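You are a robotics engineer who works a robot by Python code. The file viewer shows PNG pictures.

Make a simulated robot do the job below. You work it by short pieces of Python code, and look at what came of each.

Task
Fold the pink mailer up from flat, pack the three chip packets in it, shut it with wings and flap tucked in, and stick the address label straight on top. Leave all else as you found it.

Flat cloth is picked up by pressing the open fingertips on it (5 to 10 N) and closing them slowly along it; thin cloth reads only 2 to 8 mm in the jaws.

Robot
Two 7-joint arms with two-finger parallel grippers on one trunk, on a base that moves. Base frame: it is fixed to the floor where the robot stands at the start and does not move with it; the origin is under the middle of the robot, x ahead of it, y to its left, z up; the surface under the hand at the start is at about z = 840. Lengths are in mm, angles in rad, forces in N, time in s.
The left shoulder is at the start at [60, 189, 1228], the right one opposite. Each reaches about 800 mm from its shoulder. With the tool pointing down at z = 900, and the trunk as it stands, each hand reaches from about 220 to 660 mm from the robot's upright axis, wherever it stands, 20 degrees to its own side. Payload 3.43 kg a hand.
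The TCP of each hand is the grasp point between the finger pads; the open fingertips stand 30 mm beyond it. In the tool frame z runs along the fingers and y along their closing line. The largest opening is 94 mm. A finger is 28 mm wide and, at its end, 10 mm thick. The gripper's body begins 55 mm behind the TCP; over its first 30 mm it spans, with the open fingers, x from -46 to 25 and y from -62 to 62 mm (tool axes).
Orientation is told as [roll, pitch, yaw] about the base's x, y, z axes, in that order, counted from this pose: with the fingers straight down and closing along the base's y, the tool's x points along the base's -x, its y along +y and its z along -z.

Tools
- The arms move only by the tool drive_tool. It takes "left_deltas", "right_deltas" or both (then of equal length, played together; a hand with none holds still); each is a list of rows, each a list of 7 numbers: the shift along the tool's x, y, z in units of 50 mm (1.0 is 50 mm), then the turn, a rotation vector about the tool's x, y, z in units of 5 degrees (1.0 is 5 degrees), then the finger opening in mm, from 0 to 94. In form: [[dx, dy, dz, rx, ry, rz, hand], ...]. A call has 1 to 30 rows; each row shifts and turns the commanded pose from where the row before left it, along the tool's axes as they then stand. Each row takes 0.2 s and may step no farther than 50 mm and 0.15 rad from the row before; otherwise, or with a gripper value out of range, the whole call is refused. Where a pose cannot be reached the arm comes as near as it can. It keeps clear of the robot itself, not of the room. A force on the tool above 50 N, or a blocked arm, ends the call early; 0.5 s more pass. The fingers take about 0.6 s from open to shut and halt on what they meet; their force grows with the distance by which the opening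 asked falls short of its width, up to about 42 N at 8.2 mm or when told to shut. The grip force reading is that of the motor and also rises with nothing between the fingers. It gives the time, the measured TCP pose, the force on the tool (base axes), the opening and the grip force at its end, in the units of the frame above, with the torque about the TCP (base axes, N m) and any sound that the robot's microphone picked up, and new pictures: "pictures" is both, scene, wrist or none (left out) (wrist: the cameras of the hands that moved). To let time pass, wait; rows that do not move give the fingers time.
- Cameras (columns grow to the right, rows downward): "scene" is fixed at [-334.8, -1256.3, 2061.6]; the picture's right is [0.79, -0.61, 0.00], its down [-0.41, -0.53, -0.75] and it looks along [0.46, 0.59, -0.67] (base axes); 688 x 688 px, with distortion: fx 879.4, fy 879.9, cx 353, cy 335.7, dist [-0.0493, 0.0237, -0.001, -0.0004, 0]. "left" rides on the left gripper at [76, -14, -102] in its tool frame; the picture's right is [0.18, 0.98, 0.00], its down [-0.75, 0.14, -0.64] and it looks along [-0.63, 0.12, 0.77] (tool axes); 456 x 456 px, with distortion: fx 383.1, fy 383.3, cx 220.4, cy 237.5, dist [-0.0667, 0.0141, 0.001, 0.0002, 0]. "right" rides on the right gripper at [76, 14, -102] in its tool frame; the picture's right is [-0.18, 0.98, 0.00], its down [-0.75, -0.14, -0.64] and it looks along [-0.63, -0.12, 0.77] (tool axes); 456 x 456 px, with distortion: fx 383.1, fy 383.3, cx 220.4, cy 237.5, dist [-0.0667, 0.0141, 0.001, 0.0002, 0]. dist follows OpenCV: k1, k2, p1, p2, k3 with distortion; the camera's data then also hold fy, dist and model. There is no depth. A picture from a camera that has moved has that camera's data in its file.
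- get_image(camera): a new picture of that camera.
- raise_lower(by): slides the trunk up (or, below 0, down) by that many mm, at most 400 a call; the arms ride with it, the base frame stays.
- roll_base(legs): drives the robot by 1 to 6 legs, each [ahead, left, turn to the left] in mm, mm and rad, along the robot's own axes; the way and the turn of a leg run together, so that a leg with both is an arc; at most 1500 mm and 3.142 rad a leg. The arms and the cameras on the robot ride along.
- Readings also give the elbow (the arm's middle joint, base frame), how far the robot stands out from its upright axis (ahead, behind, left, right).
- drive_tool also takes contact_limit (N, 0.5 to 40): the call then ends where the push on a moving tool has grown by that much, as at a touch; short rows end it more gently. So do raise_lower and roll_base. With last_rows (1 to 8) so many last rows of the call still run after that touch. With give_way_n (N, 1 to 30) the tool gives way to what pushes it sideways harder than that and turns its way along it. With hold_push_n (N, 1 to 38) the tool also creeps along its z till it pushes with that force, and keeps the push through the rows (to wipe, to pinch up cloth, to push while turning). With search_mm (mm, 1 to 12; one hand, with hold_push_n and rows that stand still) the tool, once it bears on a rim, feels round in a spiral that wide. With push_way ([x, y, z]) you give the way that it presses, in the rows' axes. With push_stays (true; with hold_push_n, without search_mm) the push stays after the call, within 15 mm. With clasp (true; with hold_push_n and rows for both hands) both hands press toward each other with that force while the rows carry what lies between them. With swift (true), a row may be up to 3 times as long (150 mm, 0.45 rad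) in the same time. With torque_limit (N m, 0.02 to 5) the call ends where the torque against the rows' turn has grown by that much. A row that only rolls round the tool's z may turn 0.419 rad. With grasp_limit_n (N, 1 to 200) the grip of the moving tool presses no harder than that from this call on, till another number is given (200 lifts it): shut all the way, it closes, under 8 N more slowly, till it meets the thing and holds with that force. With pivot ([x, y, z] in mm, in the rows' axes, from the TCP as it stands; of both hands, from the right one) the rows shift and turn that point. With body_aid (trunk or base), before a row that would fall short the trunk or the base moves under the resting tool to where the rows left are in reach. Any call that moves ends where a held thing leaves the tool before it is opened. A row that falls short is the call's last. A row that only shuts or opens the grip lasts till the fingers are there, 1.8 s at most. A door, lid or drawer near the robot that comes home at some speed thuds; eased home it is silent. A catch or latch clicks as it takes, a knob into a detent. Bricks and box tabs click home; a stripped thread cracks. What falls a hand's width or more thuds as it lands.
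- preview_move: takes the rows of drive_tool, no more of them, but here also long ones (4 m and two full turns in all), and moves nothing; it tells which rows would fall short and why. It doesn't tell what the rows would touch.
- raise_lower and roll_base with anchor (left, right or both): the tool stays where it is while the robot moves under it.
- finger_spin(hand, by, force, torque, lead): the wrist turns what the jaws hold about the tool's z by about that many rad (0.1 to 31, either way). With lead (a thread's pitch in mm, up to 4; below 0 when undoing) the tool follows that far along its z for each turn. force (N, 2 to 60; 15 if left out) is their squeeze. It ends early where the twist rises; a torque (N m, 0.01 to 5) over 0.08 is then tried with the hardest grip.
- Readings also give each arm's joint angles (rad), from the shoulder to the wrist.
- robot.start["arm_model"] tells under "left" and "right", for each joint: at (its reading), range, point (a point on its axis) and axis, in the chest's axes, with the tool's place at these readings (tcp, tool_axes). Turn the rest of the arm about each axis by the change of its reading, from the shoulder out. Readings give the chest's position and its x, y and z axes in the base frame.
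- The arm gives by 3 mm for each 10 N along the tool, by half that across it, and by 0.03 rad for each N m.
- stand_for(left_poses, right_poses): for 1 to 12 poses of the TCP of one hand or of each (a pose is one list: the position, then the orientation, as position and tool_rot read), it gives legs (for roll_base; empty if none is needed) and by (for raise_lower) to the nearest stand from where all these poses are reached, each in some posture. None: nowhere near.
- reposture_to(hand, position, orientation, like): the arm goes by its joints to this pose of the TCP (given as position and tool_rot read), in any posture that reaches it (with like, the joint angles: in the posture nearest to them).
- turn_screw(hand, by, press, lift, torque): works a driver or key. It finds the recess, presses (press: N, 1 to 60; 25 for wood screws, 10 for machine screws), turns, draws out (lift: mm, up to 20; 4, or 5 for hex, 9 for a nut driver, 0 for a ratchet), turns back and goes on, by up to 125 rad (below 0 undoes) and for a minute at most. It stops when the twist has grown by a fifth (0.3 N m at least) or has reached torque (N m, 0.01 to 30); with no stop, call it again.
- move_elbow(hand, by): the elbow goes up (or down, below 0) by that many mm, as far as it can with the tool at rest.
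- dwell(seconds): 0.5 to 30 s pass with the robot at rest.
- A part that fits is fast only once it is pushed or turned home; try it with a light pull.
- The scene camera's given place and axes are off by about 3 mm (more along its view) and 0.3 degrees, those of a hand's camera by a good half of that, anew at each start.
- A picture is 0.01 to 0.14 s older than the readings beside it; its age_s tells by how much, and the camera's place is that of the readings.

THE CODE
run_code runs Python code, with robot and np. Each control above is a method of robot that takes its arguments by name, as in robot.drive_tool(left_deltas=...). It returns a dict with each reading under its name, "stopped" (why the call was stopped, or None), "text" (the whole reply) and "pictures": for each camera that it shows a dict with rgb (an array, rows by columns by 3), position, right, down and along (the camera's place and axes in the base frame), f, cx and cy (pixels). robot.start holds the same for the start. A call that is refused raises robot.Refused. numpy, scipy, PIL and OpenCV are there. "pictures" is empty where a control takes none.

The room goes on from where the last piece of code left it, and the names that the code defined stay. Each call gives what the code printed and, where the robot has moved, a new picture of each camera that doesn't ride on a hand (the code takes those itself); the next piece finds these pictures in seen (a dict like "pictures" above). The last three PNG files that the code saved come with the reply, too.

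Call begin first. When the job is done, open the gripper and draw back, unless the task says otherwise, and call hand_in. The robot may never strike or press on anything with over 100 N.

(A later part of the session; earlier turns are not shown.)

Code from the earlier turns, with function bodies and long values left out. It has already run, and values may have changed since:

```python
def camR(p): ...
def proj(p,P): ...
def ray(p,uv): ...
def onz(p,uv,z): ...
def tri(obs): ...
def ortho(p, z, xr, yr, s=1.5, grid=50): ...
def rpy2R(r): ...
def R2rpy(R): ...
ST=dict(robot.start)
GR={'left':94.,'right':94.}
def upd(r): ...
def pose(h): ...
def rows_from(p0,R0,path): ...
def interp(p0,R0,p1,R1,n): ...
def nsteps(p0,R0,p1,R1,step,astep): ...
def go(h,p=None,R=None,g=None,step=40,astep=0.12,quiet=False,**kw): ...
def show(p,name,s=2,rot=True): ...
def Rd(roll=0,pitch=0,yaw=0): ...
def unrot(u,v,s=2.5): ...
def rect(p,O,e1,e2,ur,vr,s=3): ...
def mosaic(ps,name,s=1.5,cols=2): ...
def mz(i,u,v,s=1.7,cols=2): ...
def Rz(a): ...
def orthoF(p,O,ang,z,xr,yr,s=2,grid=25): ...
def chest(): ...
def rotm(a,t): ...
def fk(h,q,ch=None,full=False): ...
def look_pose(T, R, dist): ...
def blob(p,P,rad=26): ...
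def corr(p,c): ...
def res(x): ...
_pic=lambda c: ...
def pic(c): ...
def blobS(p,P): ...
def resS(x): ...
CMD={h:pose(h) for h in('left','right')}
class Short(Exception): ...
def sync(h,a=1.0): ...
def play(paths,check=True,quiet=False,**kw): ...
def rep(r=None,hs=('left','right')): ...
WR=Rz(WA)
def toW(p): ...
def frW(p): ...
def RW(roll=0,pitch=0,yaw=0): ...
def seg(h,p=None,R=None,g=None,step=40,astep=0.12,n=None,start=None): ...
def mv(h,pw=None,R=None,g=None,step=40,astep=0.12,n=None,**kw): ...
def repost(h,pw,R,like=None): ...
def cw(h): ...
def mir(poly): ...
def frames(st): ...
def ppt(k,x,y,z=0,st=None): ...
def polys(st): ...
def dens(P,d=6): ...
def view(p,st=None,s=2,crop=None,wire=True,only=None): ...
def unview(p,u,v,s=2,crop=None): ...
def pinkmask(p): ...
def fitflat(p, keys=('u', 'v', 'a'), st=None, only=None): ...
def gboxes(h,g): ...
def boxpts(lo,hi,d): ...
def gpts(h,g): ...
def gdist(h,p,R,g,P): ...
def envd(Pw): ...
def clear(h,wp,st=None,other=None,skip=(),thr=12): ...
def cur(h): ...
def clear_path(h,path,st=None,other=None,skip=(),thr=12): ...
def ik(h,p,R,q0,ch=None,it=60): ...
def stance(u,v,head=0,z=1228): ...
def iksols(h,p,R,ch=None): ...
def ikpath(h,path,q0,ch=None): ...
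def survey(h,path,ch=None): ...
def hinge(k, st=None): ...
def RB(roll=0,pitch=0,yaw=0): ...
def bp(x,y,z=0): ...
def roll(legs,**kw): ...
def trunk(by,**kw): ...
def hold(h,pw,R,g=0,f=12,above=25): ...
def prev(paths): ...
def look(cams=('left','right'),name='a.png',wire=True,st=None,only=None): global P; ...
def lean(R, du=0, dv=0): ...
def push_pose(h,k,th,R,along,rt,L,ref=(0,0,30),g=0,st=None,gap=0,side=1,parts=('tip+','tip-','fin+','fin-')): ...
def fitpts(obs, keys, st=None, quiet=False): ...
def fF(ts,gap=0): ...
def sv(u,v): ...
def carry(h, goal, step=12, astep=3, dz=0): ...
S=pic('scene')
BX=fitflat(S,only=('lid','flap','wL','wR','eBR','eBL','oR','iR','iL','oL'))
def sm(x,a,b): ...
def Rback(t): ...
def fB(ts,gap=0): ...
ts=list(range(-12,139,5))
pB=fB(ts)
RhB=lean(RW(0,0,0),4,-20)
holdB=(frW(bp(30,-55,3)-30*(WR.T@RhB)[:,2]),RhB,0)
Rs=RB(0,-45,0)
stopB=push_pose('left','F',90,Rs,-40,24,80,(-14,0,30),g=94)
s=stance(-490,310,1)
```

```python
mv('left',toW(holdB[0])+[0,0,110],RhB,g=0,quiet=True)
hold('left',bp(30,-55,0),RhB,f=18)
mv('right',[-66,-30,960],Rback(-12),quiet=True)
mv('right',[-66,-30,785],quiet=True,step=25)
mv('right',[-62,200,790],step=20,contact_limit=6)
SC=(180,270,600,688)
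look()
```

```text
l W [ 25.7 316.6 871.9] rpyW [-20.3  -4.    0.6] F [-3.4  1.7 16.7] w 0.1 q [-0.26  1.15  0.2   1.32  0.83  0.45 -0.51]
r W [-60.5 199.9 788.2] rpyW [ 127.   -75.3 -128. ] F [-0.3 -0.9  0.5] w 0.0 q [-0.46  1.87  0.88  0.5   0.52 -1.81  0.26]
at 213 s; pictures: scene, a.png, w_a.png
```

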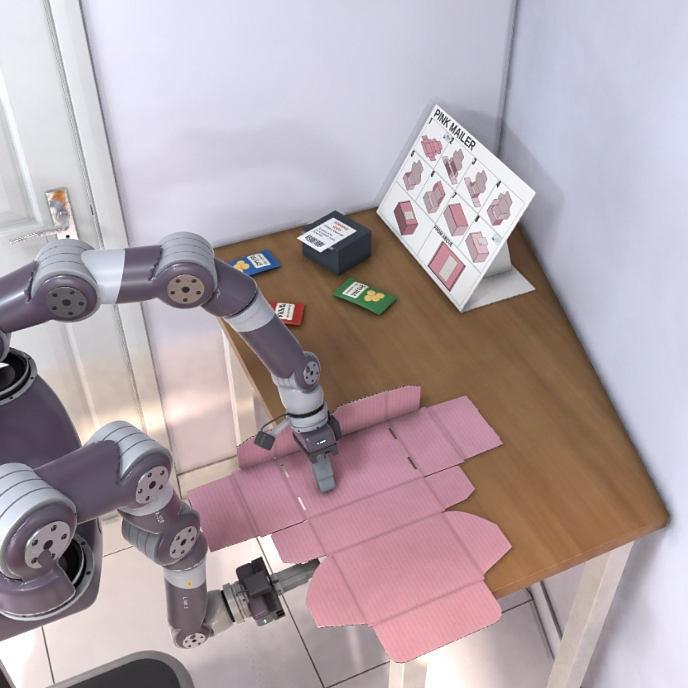

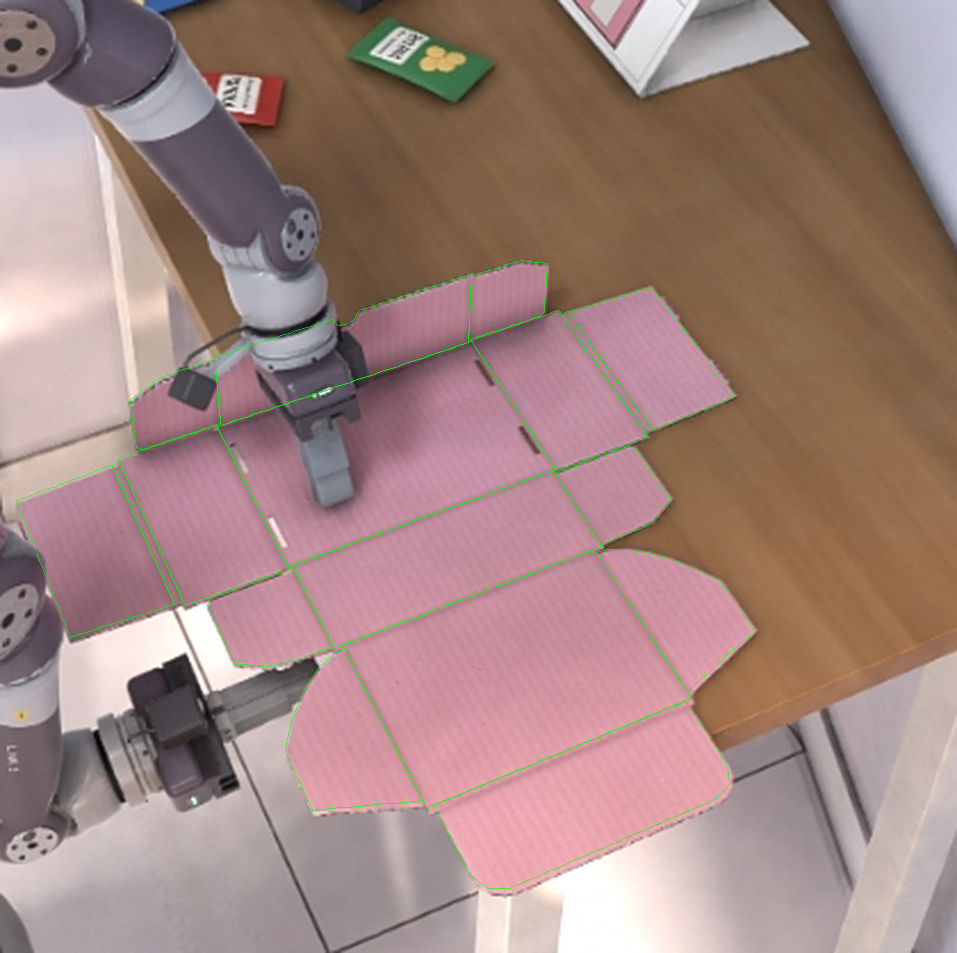

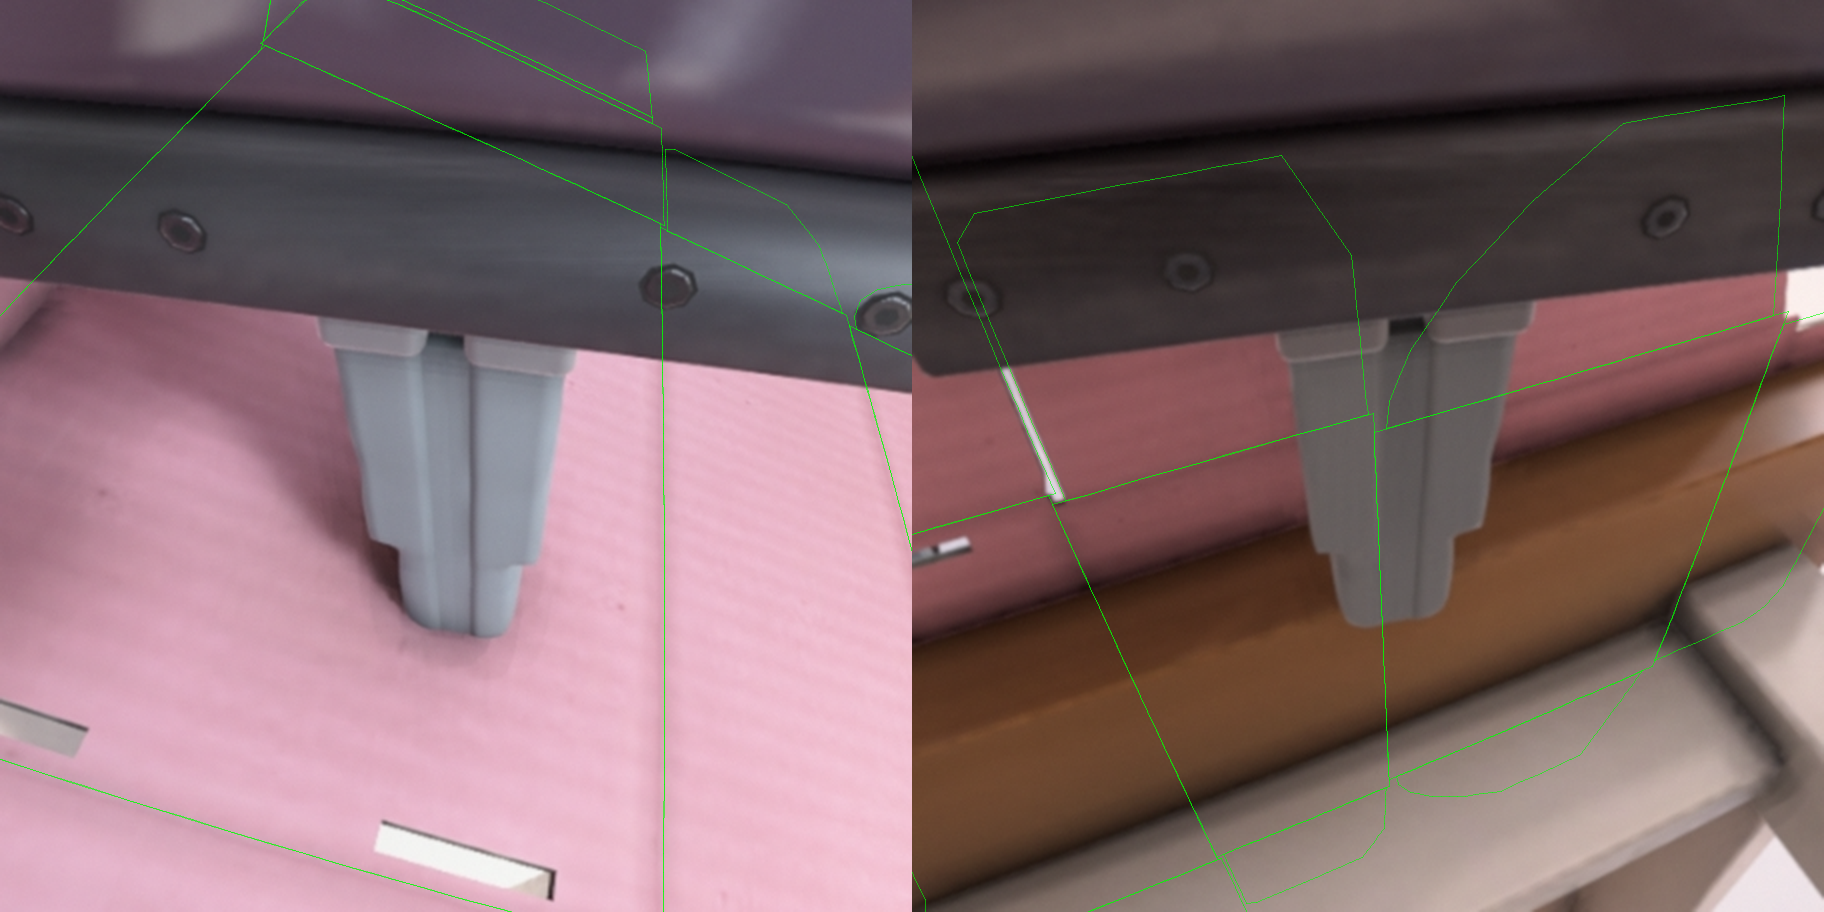

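```python
p0=fB([-12])[0]; play({'right':seg('right',p0[0],p0[1],step=8)},contact_limit=5)
play({'right':fB(list(range(-9,51,3))+[50]*4)}); rep(None,('left',))
BX['B']=50; look()
```

```text
r W [-38.1 202.9 809.6] rpyW [ 127.   -75.3 -128. ] F [ 0.1 -0.1  0.3] w 0.0 q [-0.43  1.75  0.92  0.56  0.49 -1.8   0.25]
r W [-39.2 200.2 878.2] rpyW [-98.6 -39.5 106.9] F [ 0.2 -2.9 -2.9] w 0.0 q [-0.19  1.4   1.18  0.76  0.01 -1.88 -0.87]
l W [ 26.2 317.  873.6] rpyW [-20.3  -4.    0.4] F [-2.   1.  19.2] w 0.1 q [-0.26  1.22  0.21  1.25  0.85  0.44 -0.55]
at 219 s; pictures: scene, a.png, w_a.png
```

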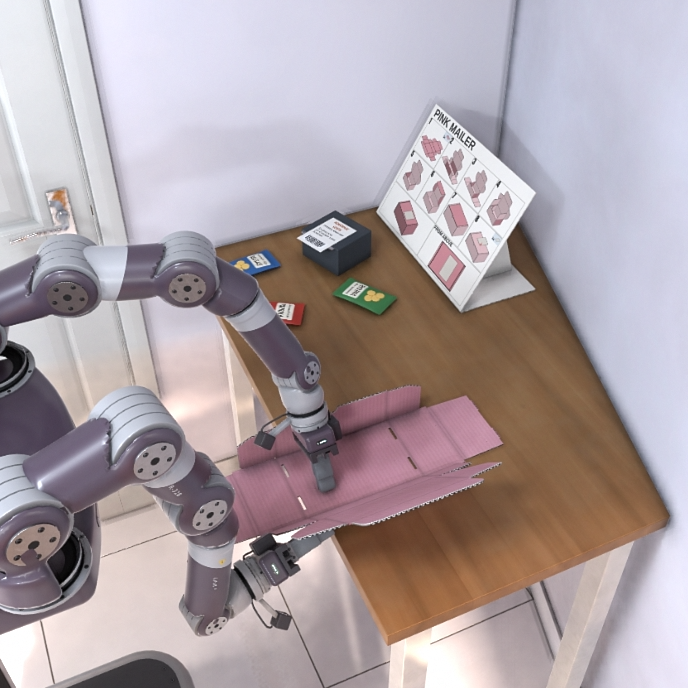

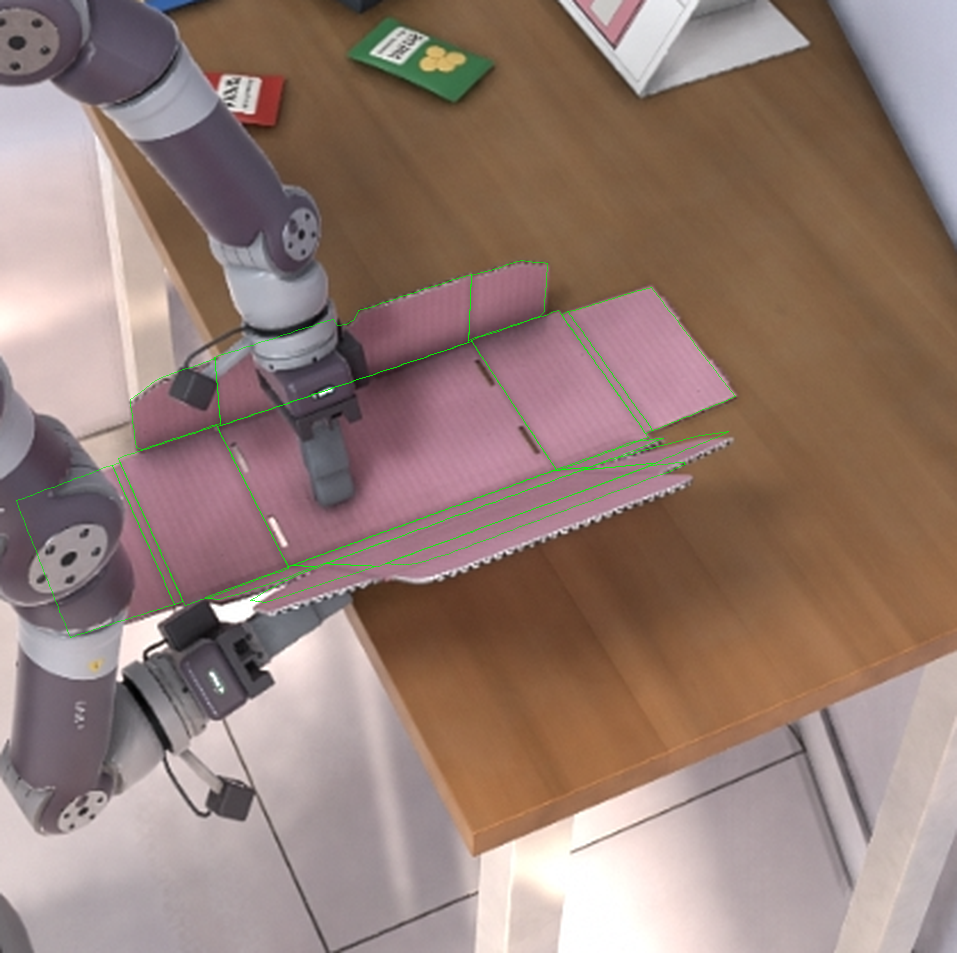

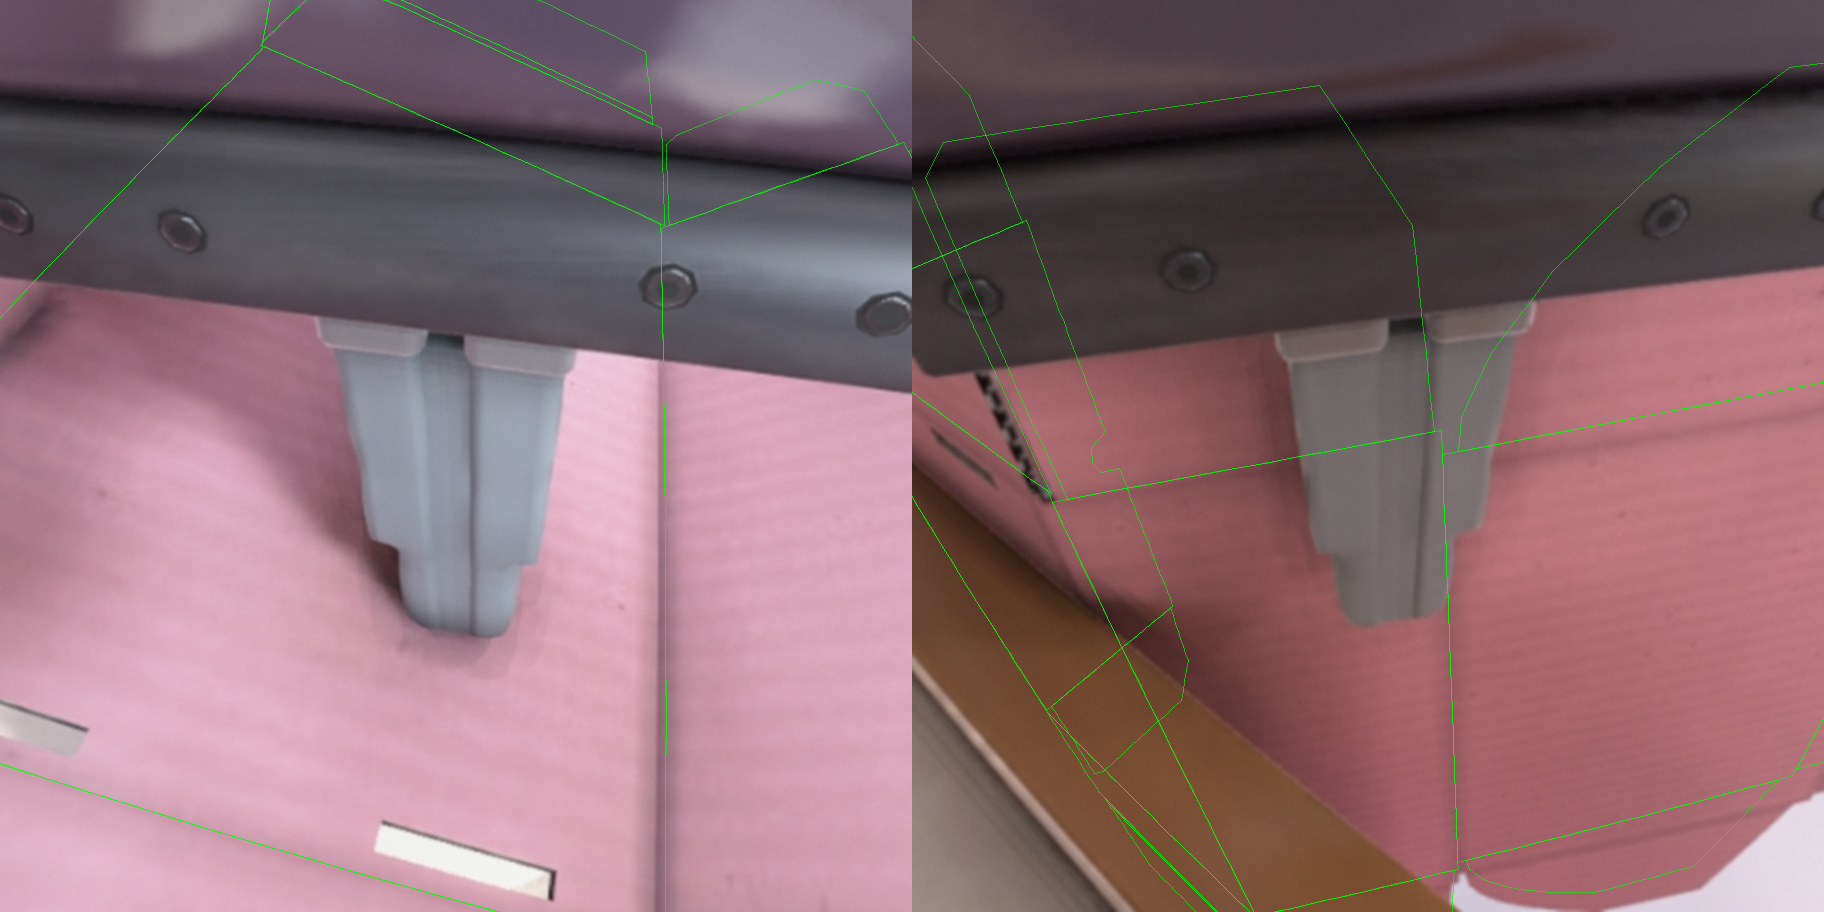

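```python
play({'right':fB(list(range(53,99,3))+[98]*4)}); rep(None,('left',))
BX['B']=98; look(cams=(),name='b.png')
play({'right':fB(list(range(95,44,-4)))})
BX['B']=60; look(cams=('right',))
```

```text
r W [  7.4 237.2 914.2] rpyW [-72.   -2.3 122.7] F [-0.3 -2.5 -1. ] w 0.0 q [-0.02  0.86  1.21  1.09 -0.54 -1.27 -1.54]
l W [ 26.4 317.3 873.6] rpyW [-20.3  -4.    0.4] F [-1.9  2.1 19.1] w 0.1 q [-0.26  1.22  0.21  1.25  0.85  0.44 -0.55]
r W [-38.5 201.1 874.7] rpyW [-99.3 -42.5 106.1] F [ 0.4 -0.6  0.4] w 0.0 q [-0.22  1.42  1.16  0.75  0.07 -1.87 -0.81]
at 226 s; pictures: scene, b.png, a.png, w_a.png
```

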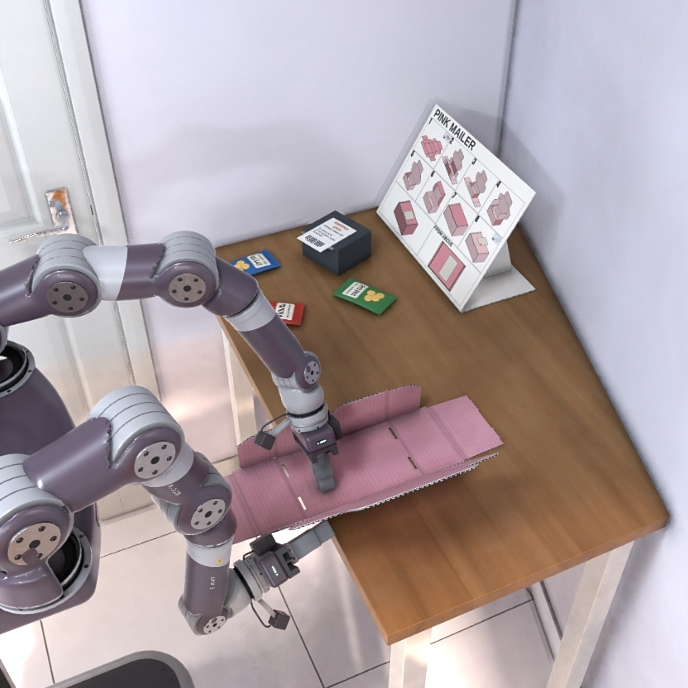

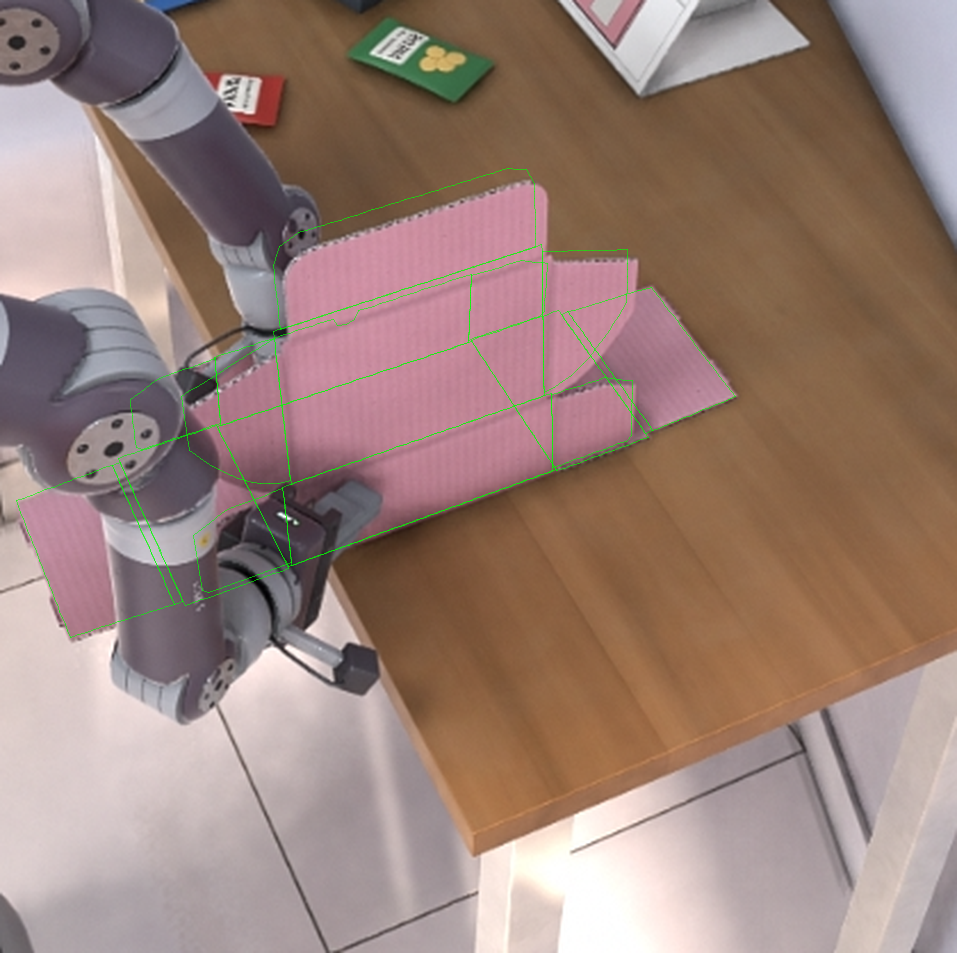

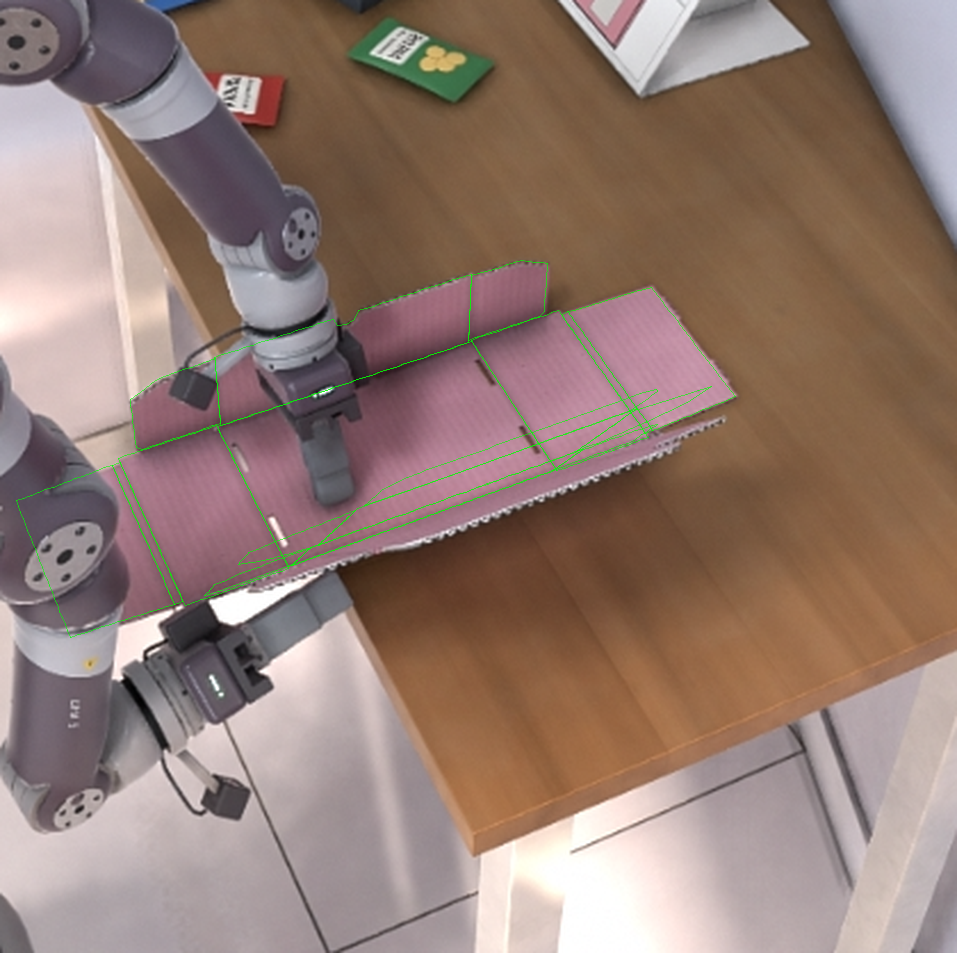

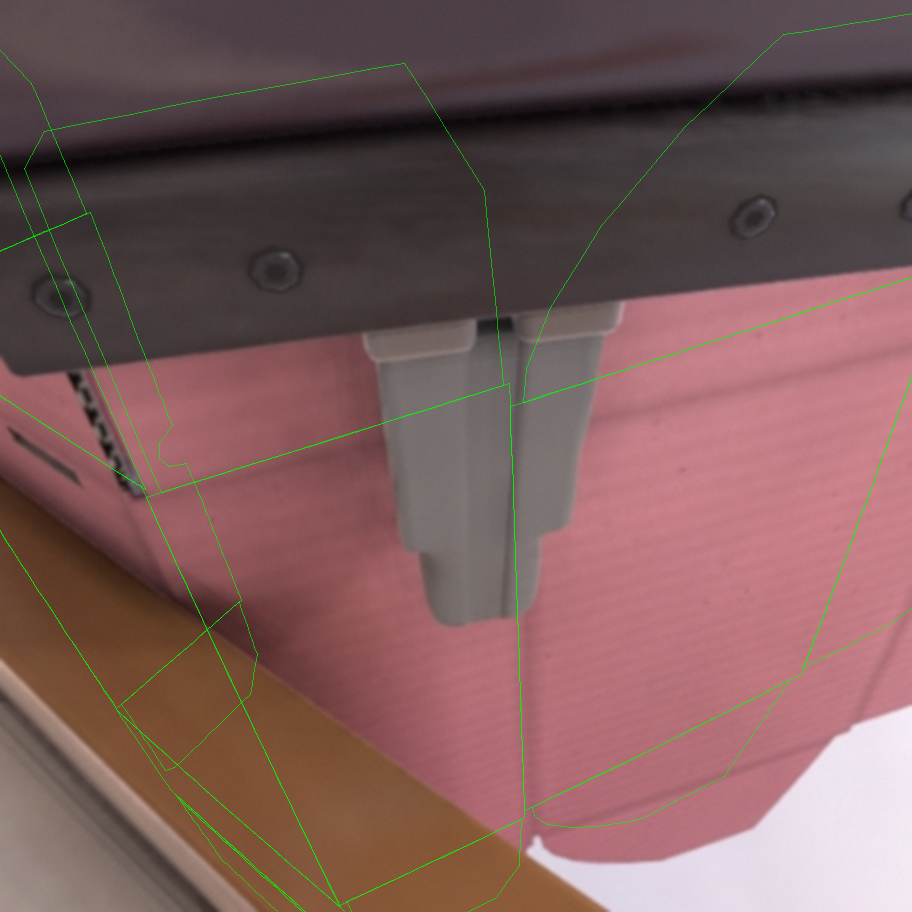

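```python
BX['B']=54
Rs=RB(0,-36,0); stopB=push_pose('left','F',90,Rs,-45,21,80,(-14,0,30),g=94,gap=2)
print(toW(stopB[0]),clear('left',stopB,dict(BX,B=142),pB[-1],thr=60))
mv('left',cw('left')+[0,0,8],quiet=True); mv('left',cw('left')+[0,10,115],quiet=True)
up=toW(stopB[0])+[0,30,110]
mv('left',up,Rs,g=94)
pa=seg('left',frW(toW(stopB[0])+[0,25,0])); print(clear_path('left',pa))
play({'left':pa},quiet=True)
mv('left',toW(stopB[0]),step=8)
look()
```

```text
[ 37.12 442.99 880.04] {'base': (19.0, 'tip+'), 'F': (3.6, 'tip+'), 'lid': (17.7, 'box'), 'flap': (5.0, 'wrist'), 'eFR': (8.3, 'tip-'), 'wR': (35.4, 'rail'), 'oR': (21.0, 'tip-'), 'table': 6.5}
l W [ 36.8 472.2 984.6] rpyW [ -0.1 -35.9 -89.7] F [-0.4  0.3 -0.3] w 94.0 q [ 0.18  0.94  0.39  1.18  0.79  0.95 -2.34]
{'table': (6.5, 2, '')}
l W [ 38.  441.9 877.8] rpyW [ -0.1 -36.  -89.7] F [ 0.3 -0.2  0.4] w 94.0 q [ 0.12  1.23  0.4   0.96  0.88  0.86 -2.4 ]
at 235 s; pictures: scene, a.png, w_a.png
```

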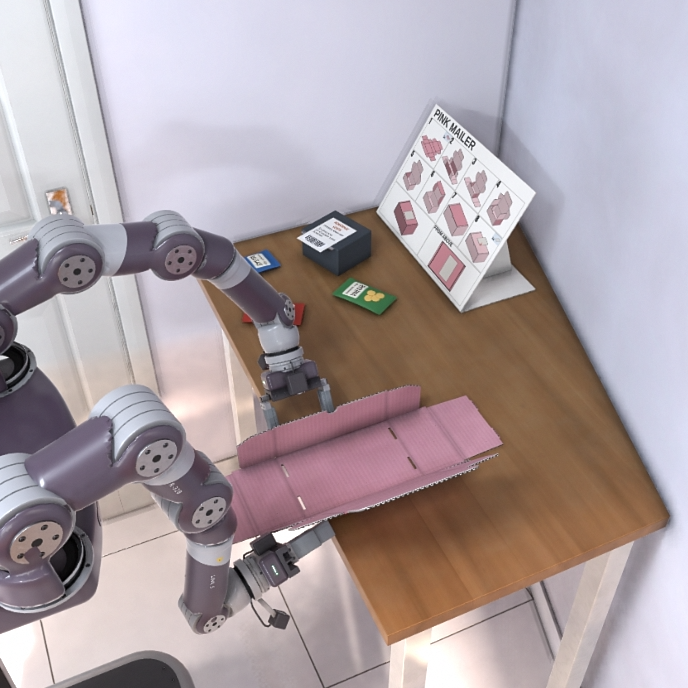

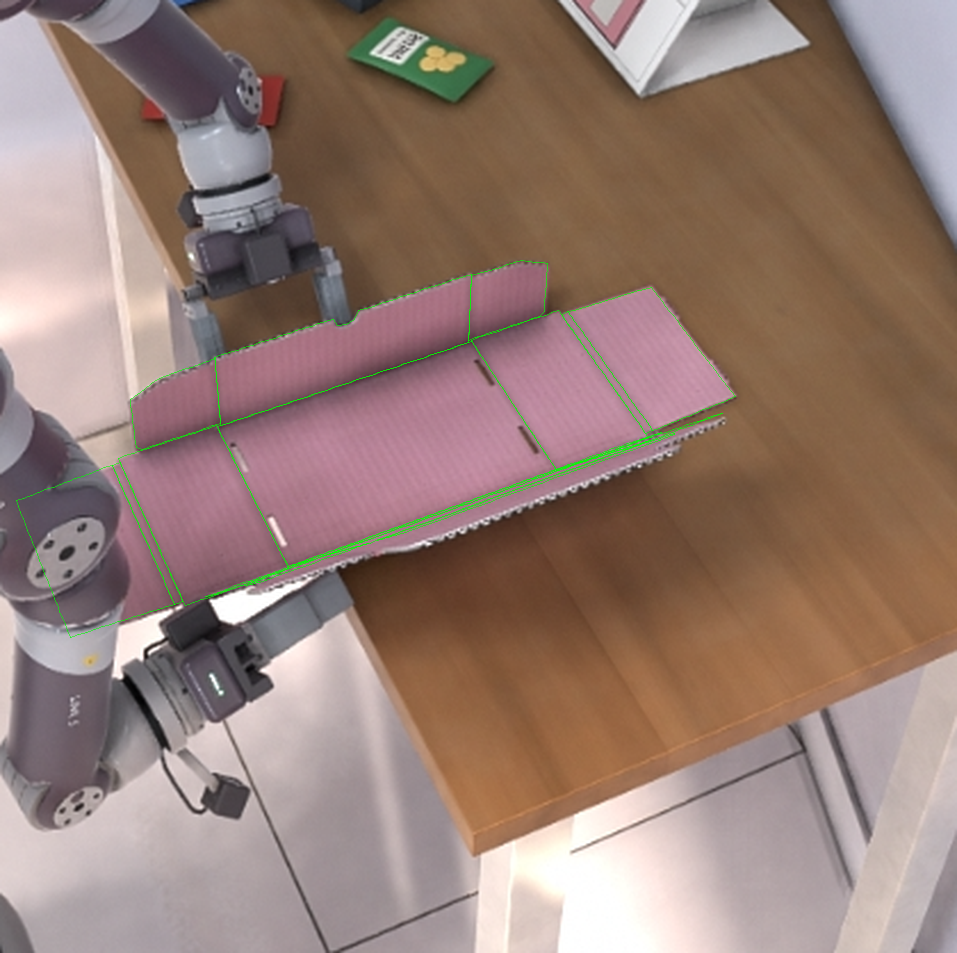

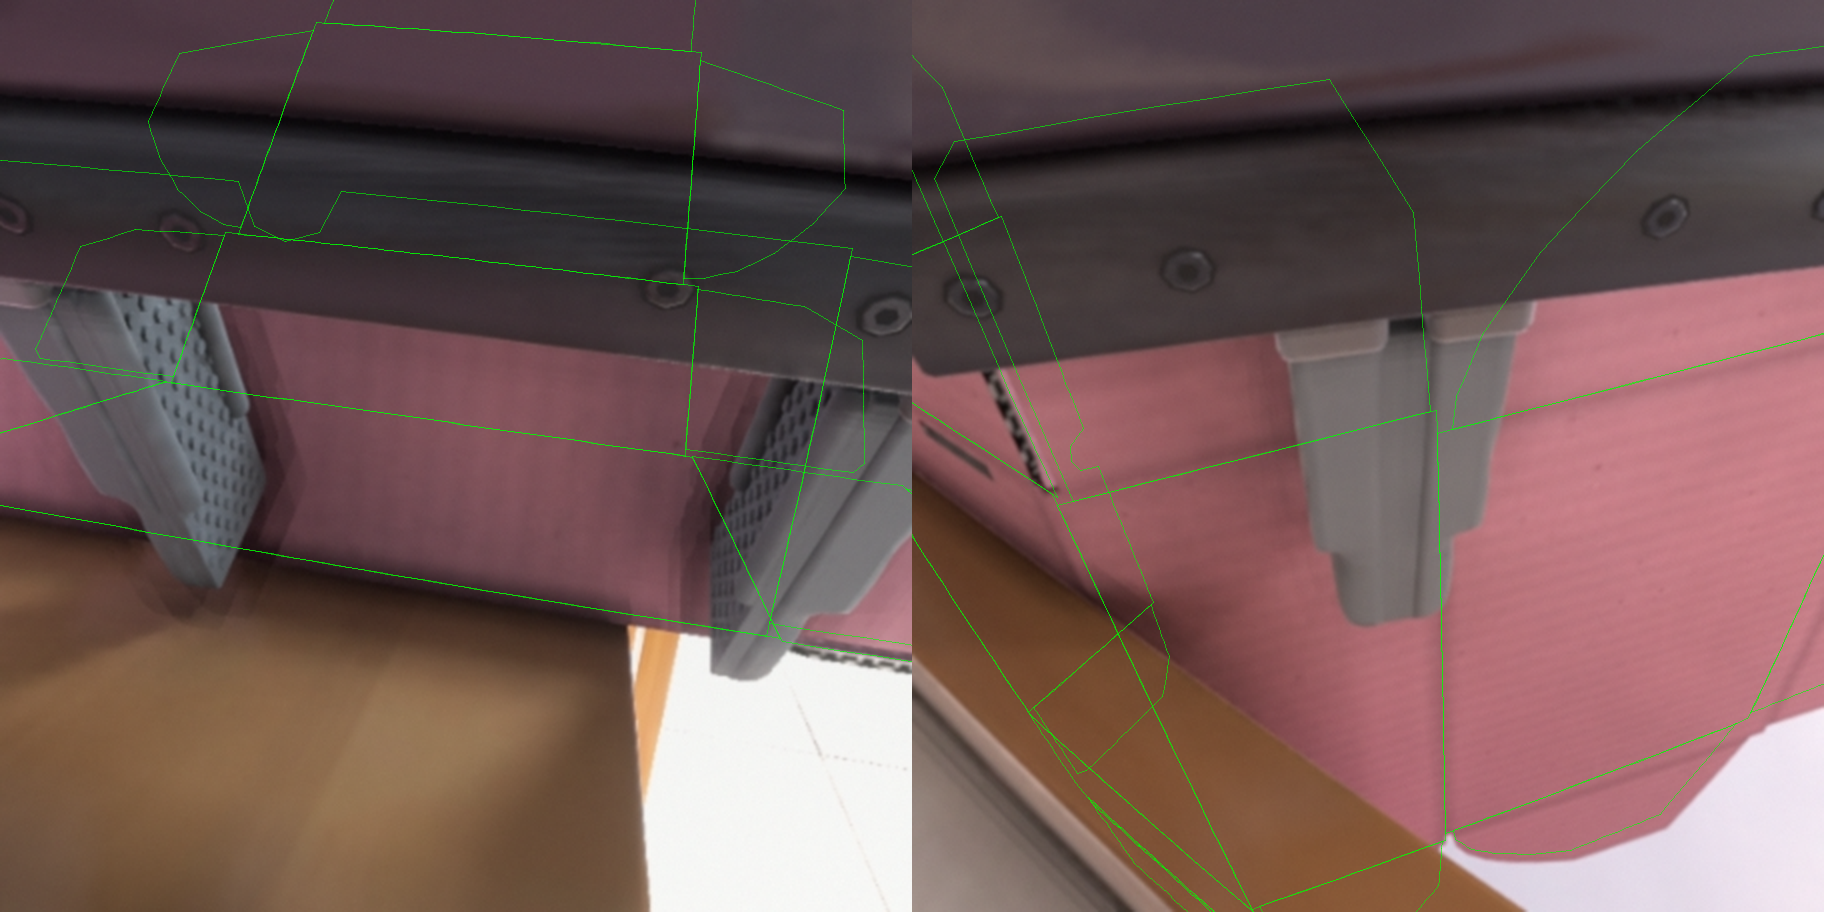

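```python
def Rback2(t,al=35,be=14):
    ex,ey,ez=(WR@Rz(BX['a'])).T
    th=np.radians(t); nin=-np.sin(th)*ex+np.cos(th)*ez; d=np.cos(th)*ex+np.sin(th)*ez
    al=np.radians(al); be=np.radians(be)
    tz=ey*np.cos(al)+nin*np.sin(al)-d*np.sin(be); tz/=np.linalg.norm(tz); tx=-(nin-tz*(nin@tz)); tx/=np.linalg.norm(tx)
    return np.c_[tx,np.cross(tz,tx),tz]
def fB2(ts,gap=0): return [push_pose('right','B',t,Rback2(max(t,65)),55,58,80,(-14,0,30),gap=gap) for t in ts]
p0=fB2([45])[0]; pa=seg('right',p0[0],p0[1],step=8,astep=0.06); print(clear_path('right',pa))
ts=list(range(48,141,4)); print(clear_path('right',fB2(ts),[dict(BX,B=max(54,t)) for t in ts],cur('left')))
play({'right':pa})
play({'right':fB2(list(range(48,111,3))+[110]*4)}); rep(None,('left',))
BX['B']=110; look()
```

```text
{'B': (8.9, 0, 'tip+'), 'eBR': (2.7, 1, 'box'), 'table': (0.5, 8, '')}
{'B': (1.5, 5, 'tip-'), 'table': (0.5, 0, ''), 'lid': (11.4, 2, 'tip-')}
r W [ 12.1 189.8 872.7] rpyW [-91.5 -29.7 128.6] F [-0.2 -0.4  0.1] w 0.0 q [ 0.21  1.39  1.01  0.69 -0.85 -1.57 -1.02]
r W [  9.6 252.8 913.4] rpyW [-65.2   8.  122.9] F [ 0.9 -5.9  1. ] w 0.0 q [-0.13  0.75  1.26  1.11 -0.36 -1.12 -1.71]
l W [ 37.3 443.5 878.2] rpyW [  0.  -35.9 -89.8] F [0.9 5.5 1. ] w 94.0 q [ 0.12  1.23  0.4   0.96  0.87  0.86 -2.4 ]
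at 243 s; pictures: scene, a.png, w_a.png
```

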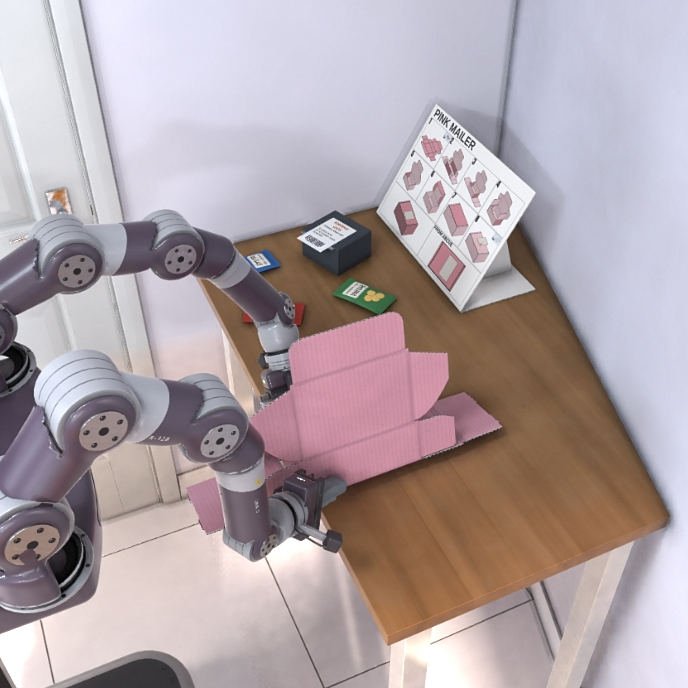

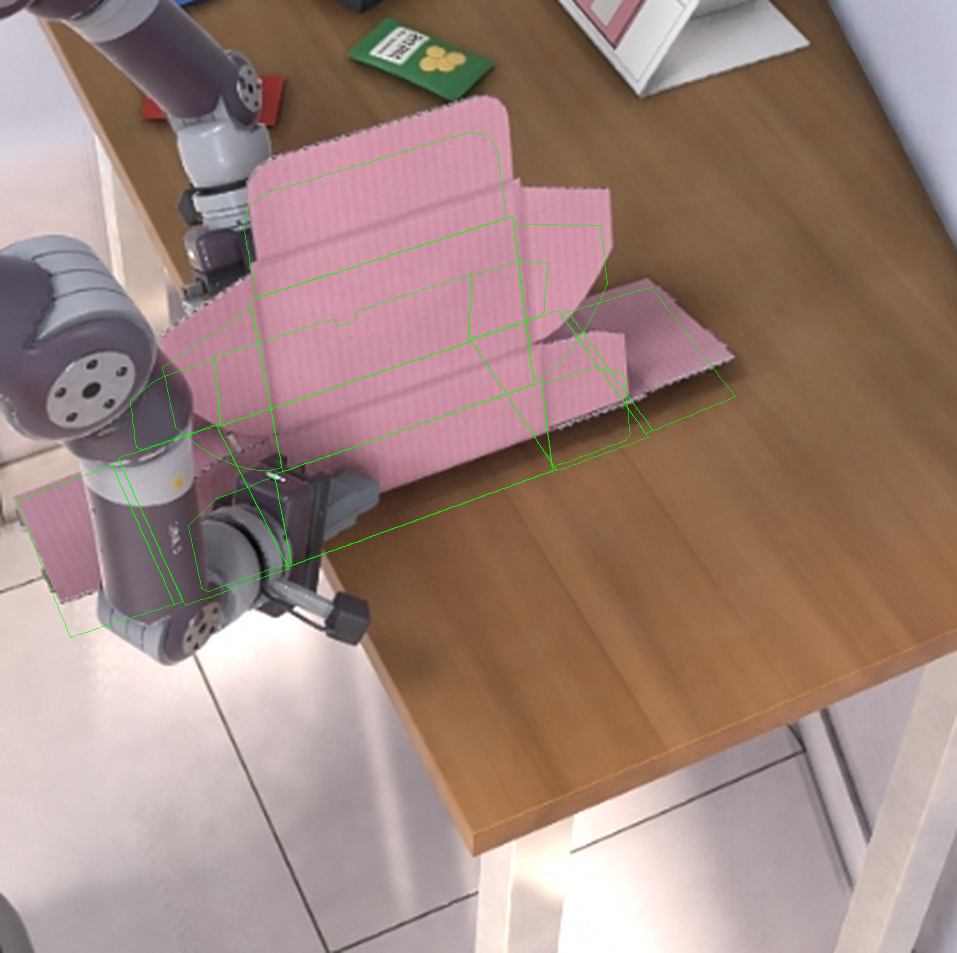

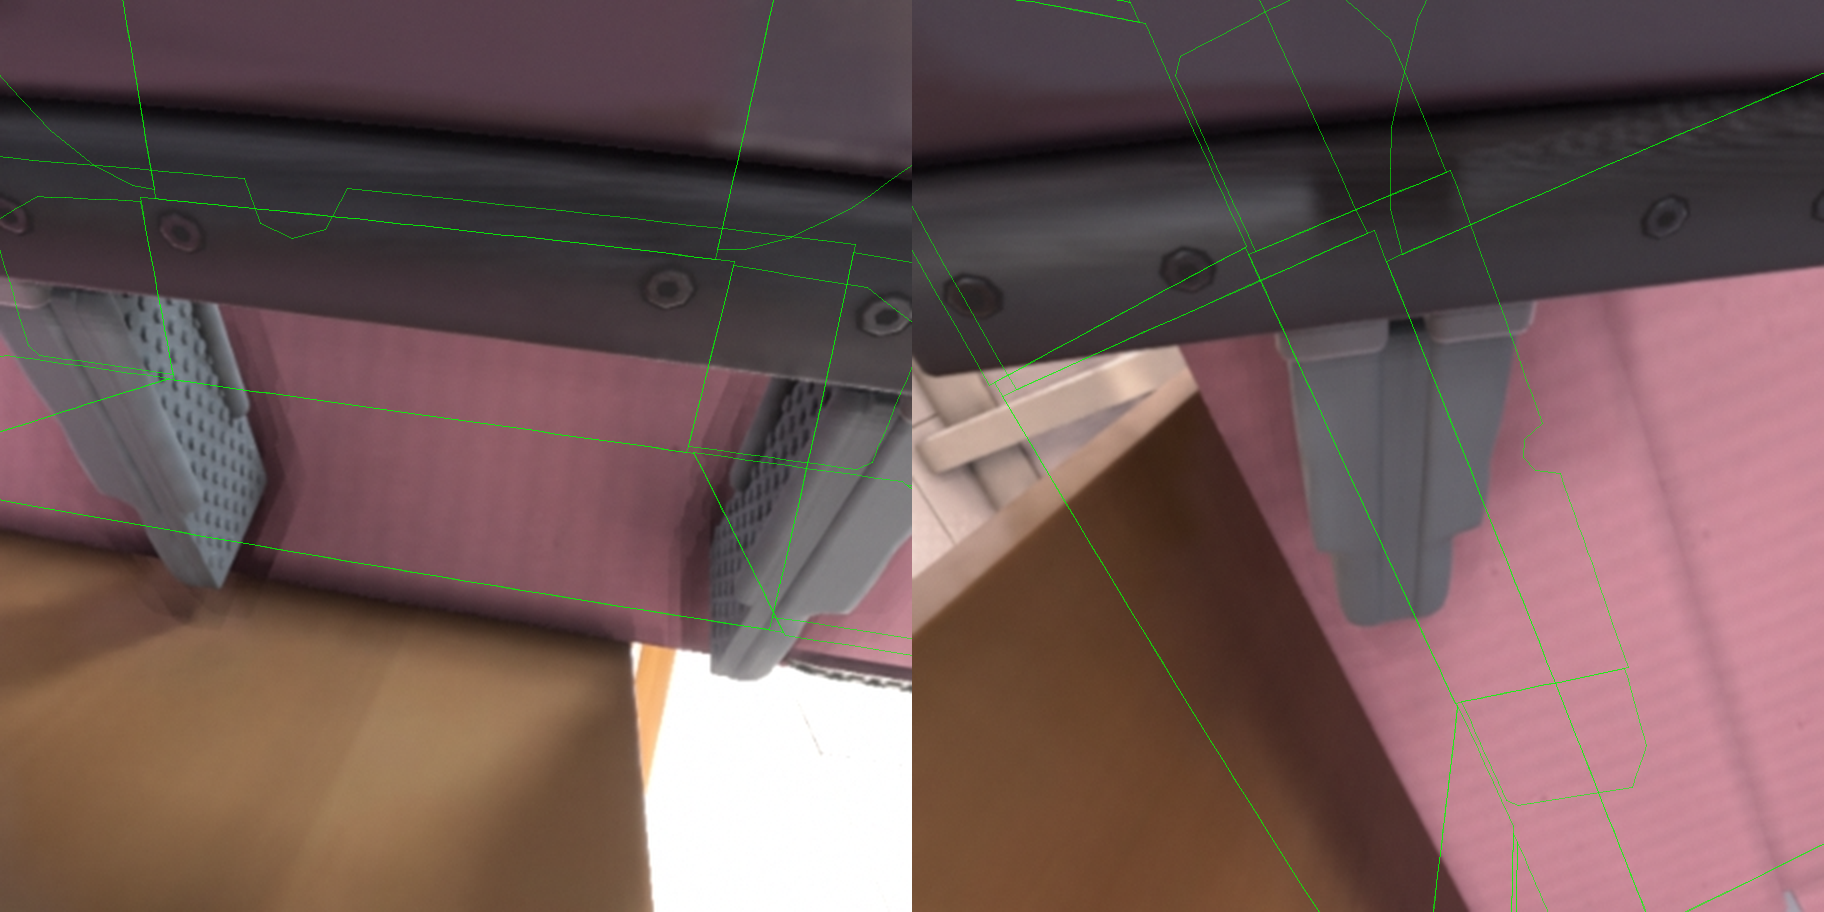

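```python
play({'right':fB2(list(range(107,46,-3)))})
def fB3(ts,gap=0): return [push_pose('right','B',t,Rback2(max(t,65)),55,98-42*sm(t,72,115),200,(-14,0,30),gap=gap) for t in ts]
p0=fB3([44])[0]; play({'right':seg('right',p0[0],p0[1],step=10)},quiet=True)
S=pic('scene'); BX=fitflat(S,only=('oR','iR','iL','oL')) if False else BX
BX['B']=54; look(cams=(),name='b.png')
play({'right':fB3(list(range(47,117,3))+[116]*4)}); rep(None,('left',))
BX['B']=116; look(cams=('right',))
```

```text
r W [ 12.4 190.2 875.2] rpyW [-91.3 -29.5 128.2] F [ 0.6 -0.4 -0.4] w 0.0 q [ 0.21  1.38  1.02  0.69 -0.85 -1.57 -1.03]
r W [ 11.6 257.9 911.1] rpyW [-62.3  12.7 122.9] F [  0.5 -11.    3. ] w 0.0 q [-0.19  0.72  1.26  1.12 -0.26 -1.06 -1.81]
l W [ 36.8 444.9 878.3] rpyW [  0.1 -35.5 -89.8] F [ 0.   9.3 -0.5] w 94.0 q [ 0.12  1.23  0.4   0.97  0.87  0.86 -2.4 ]
at 254 s; pictures: scene, b.png, a.png, w_a.png
```

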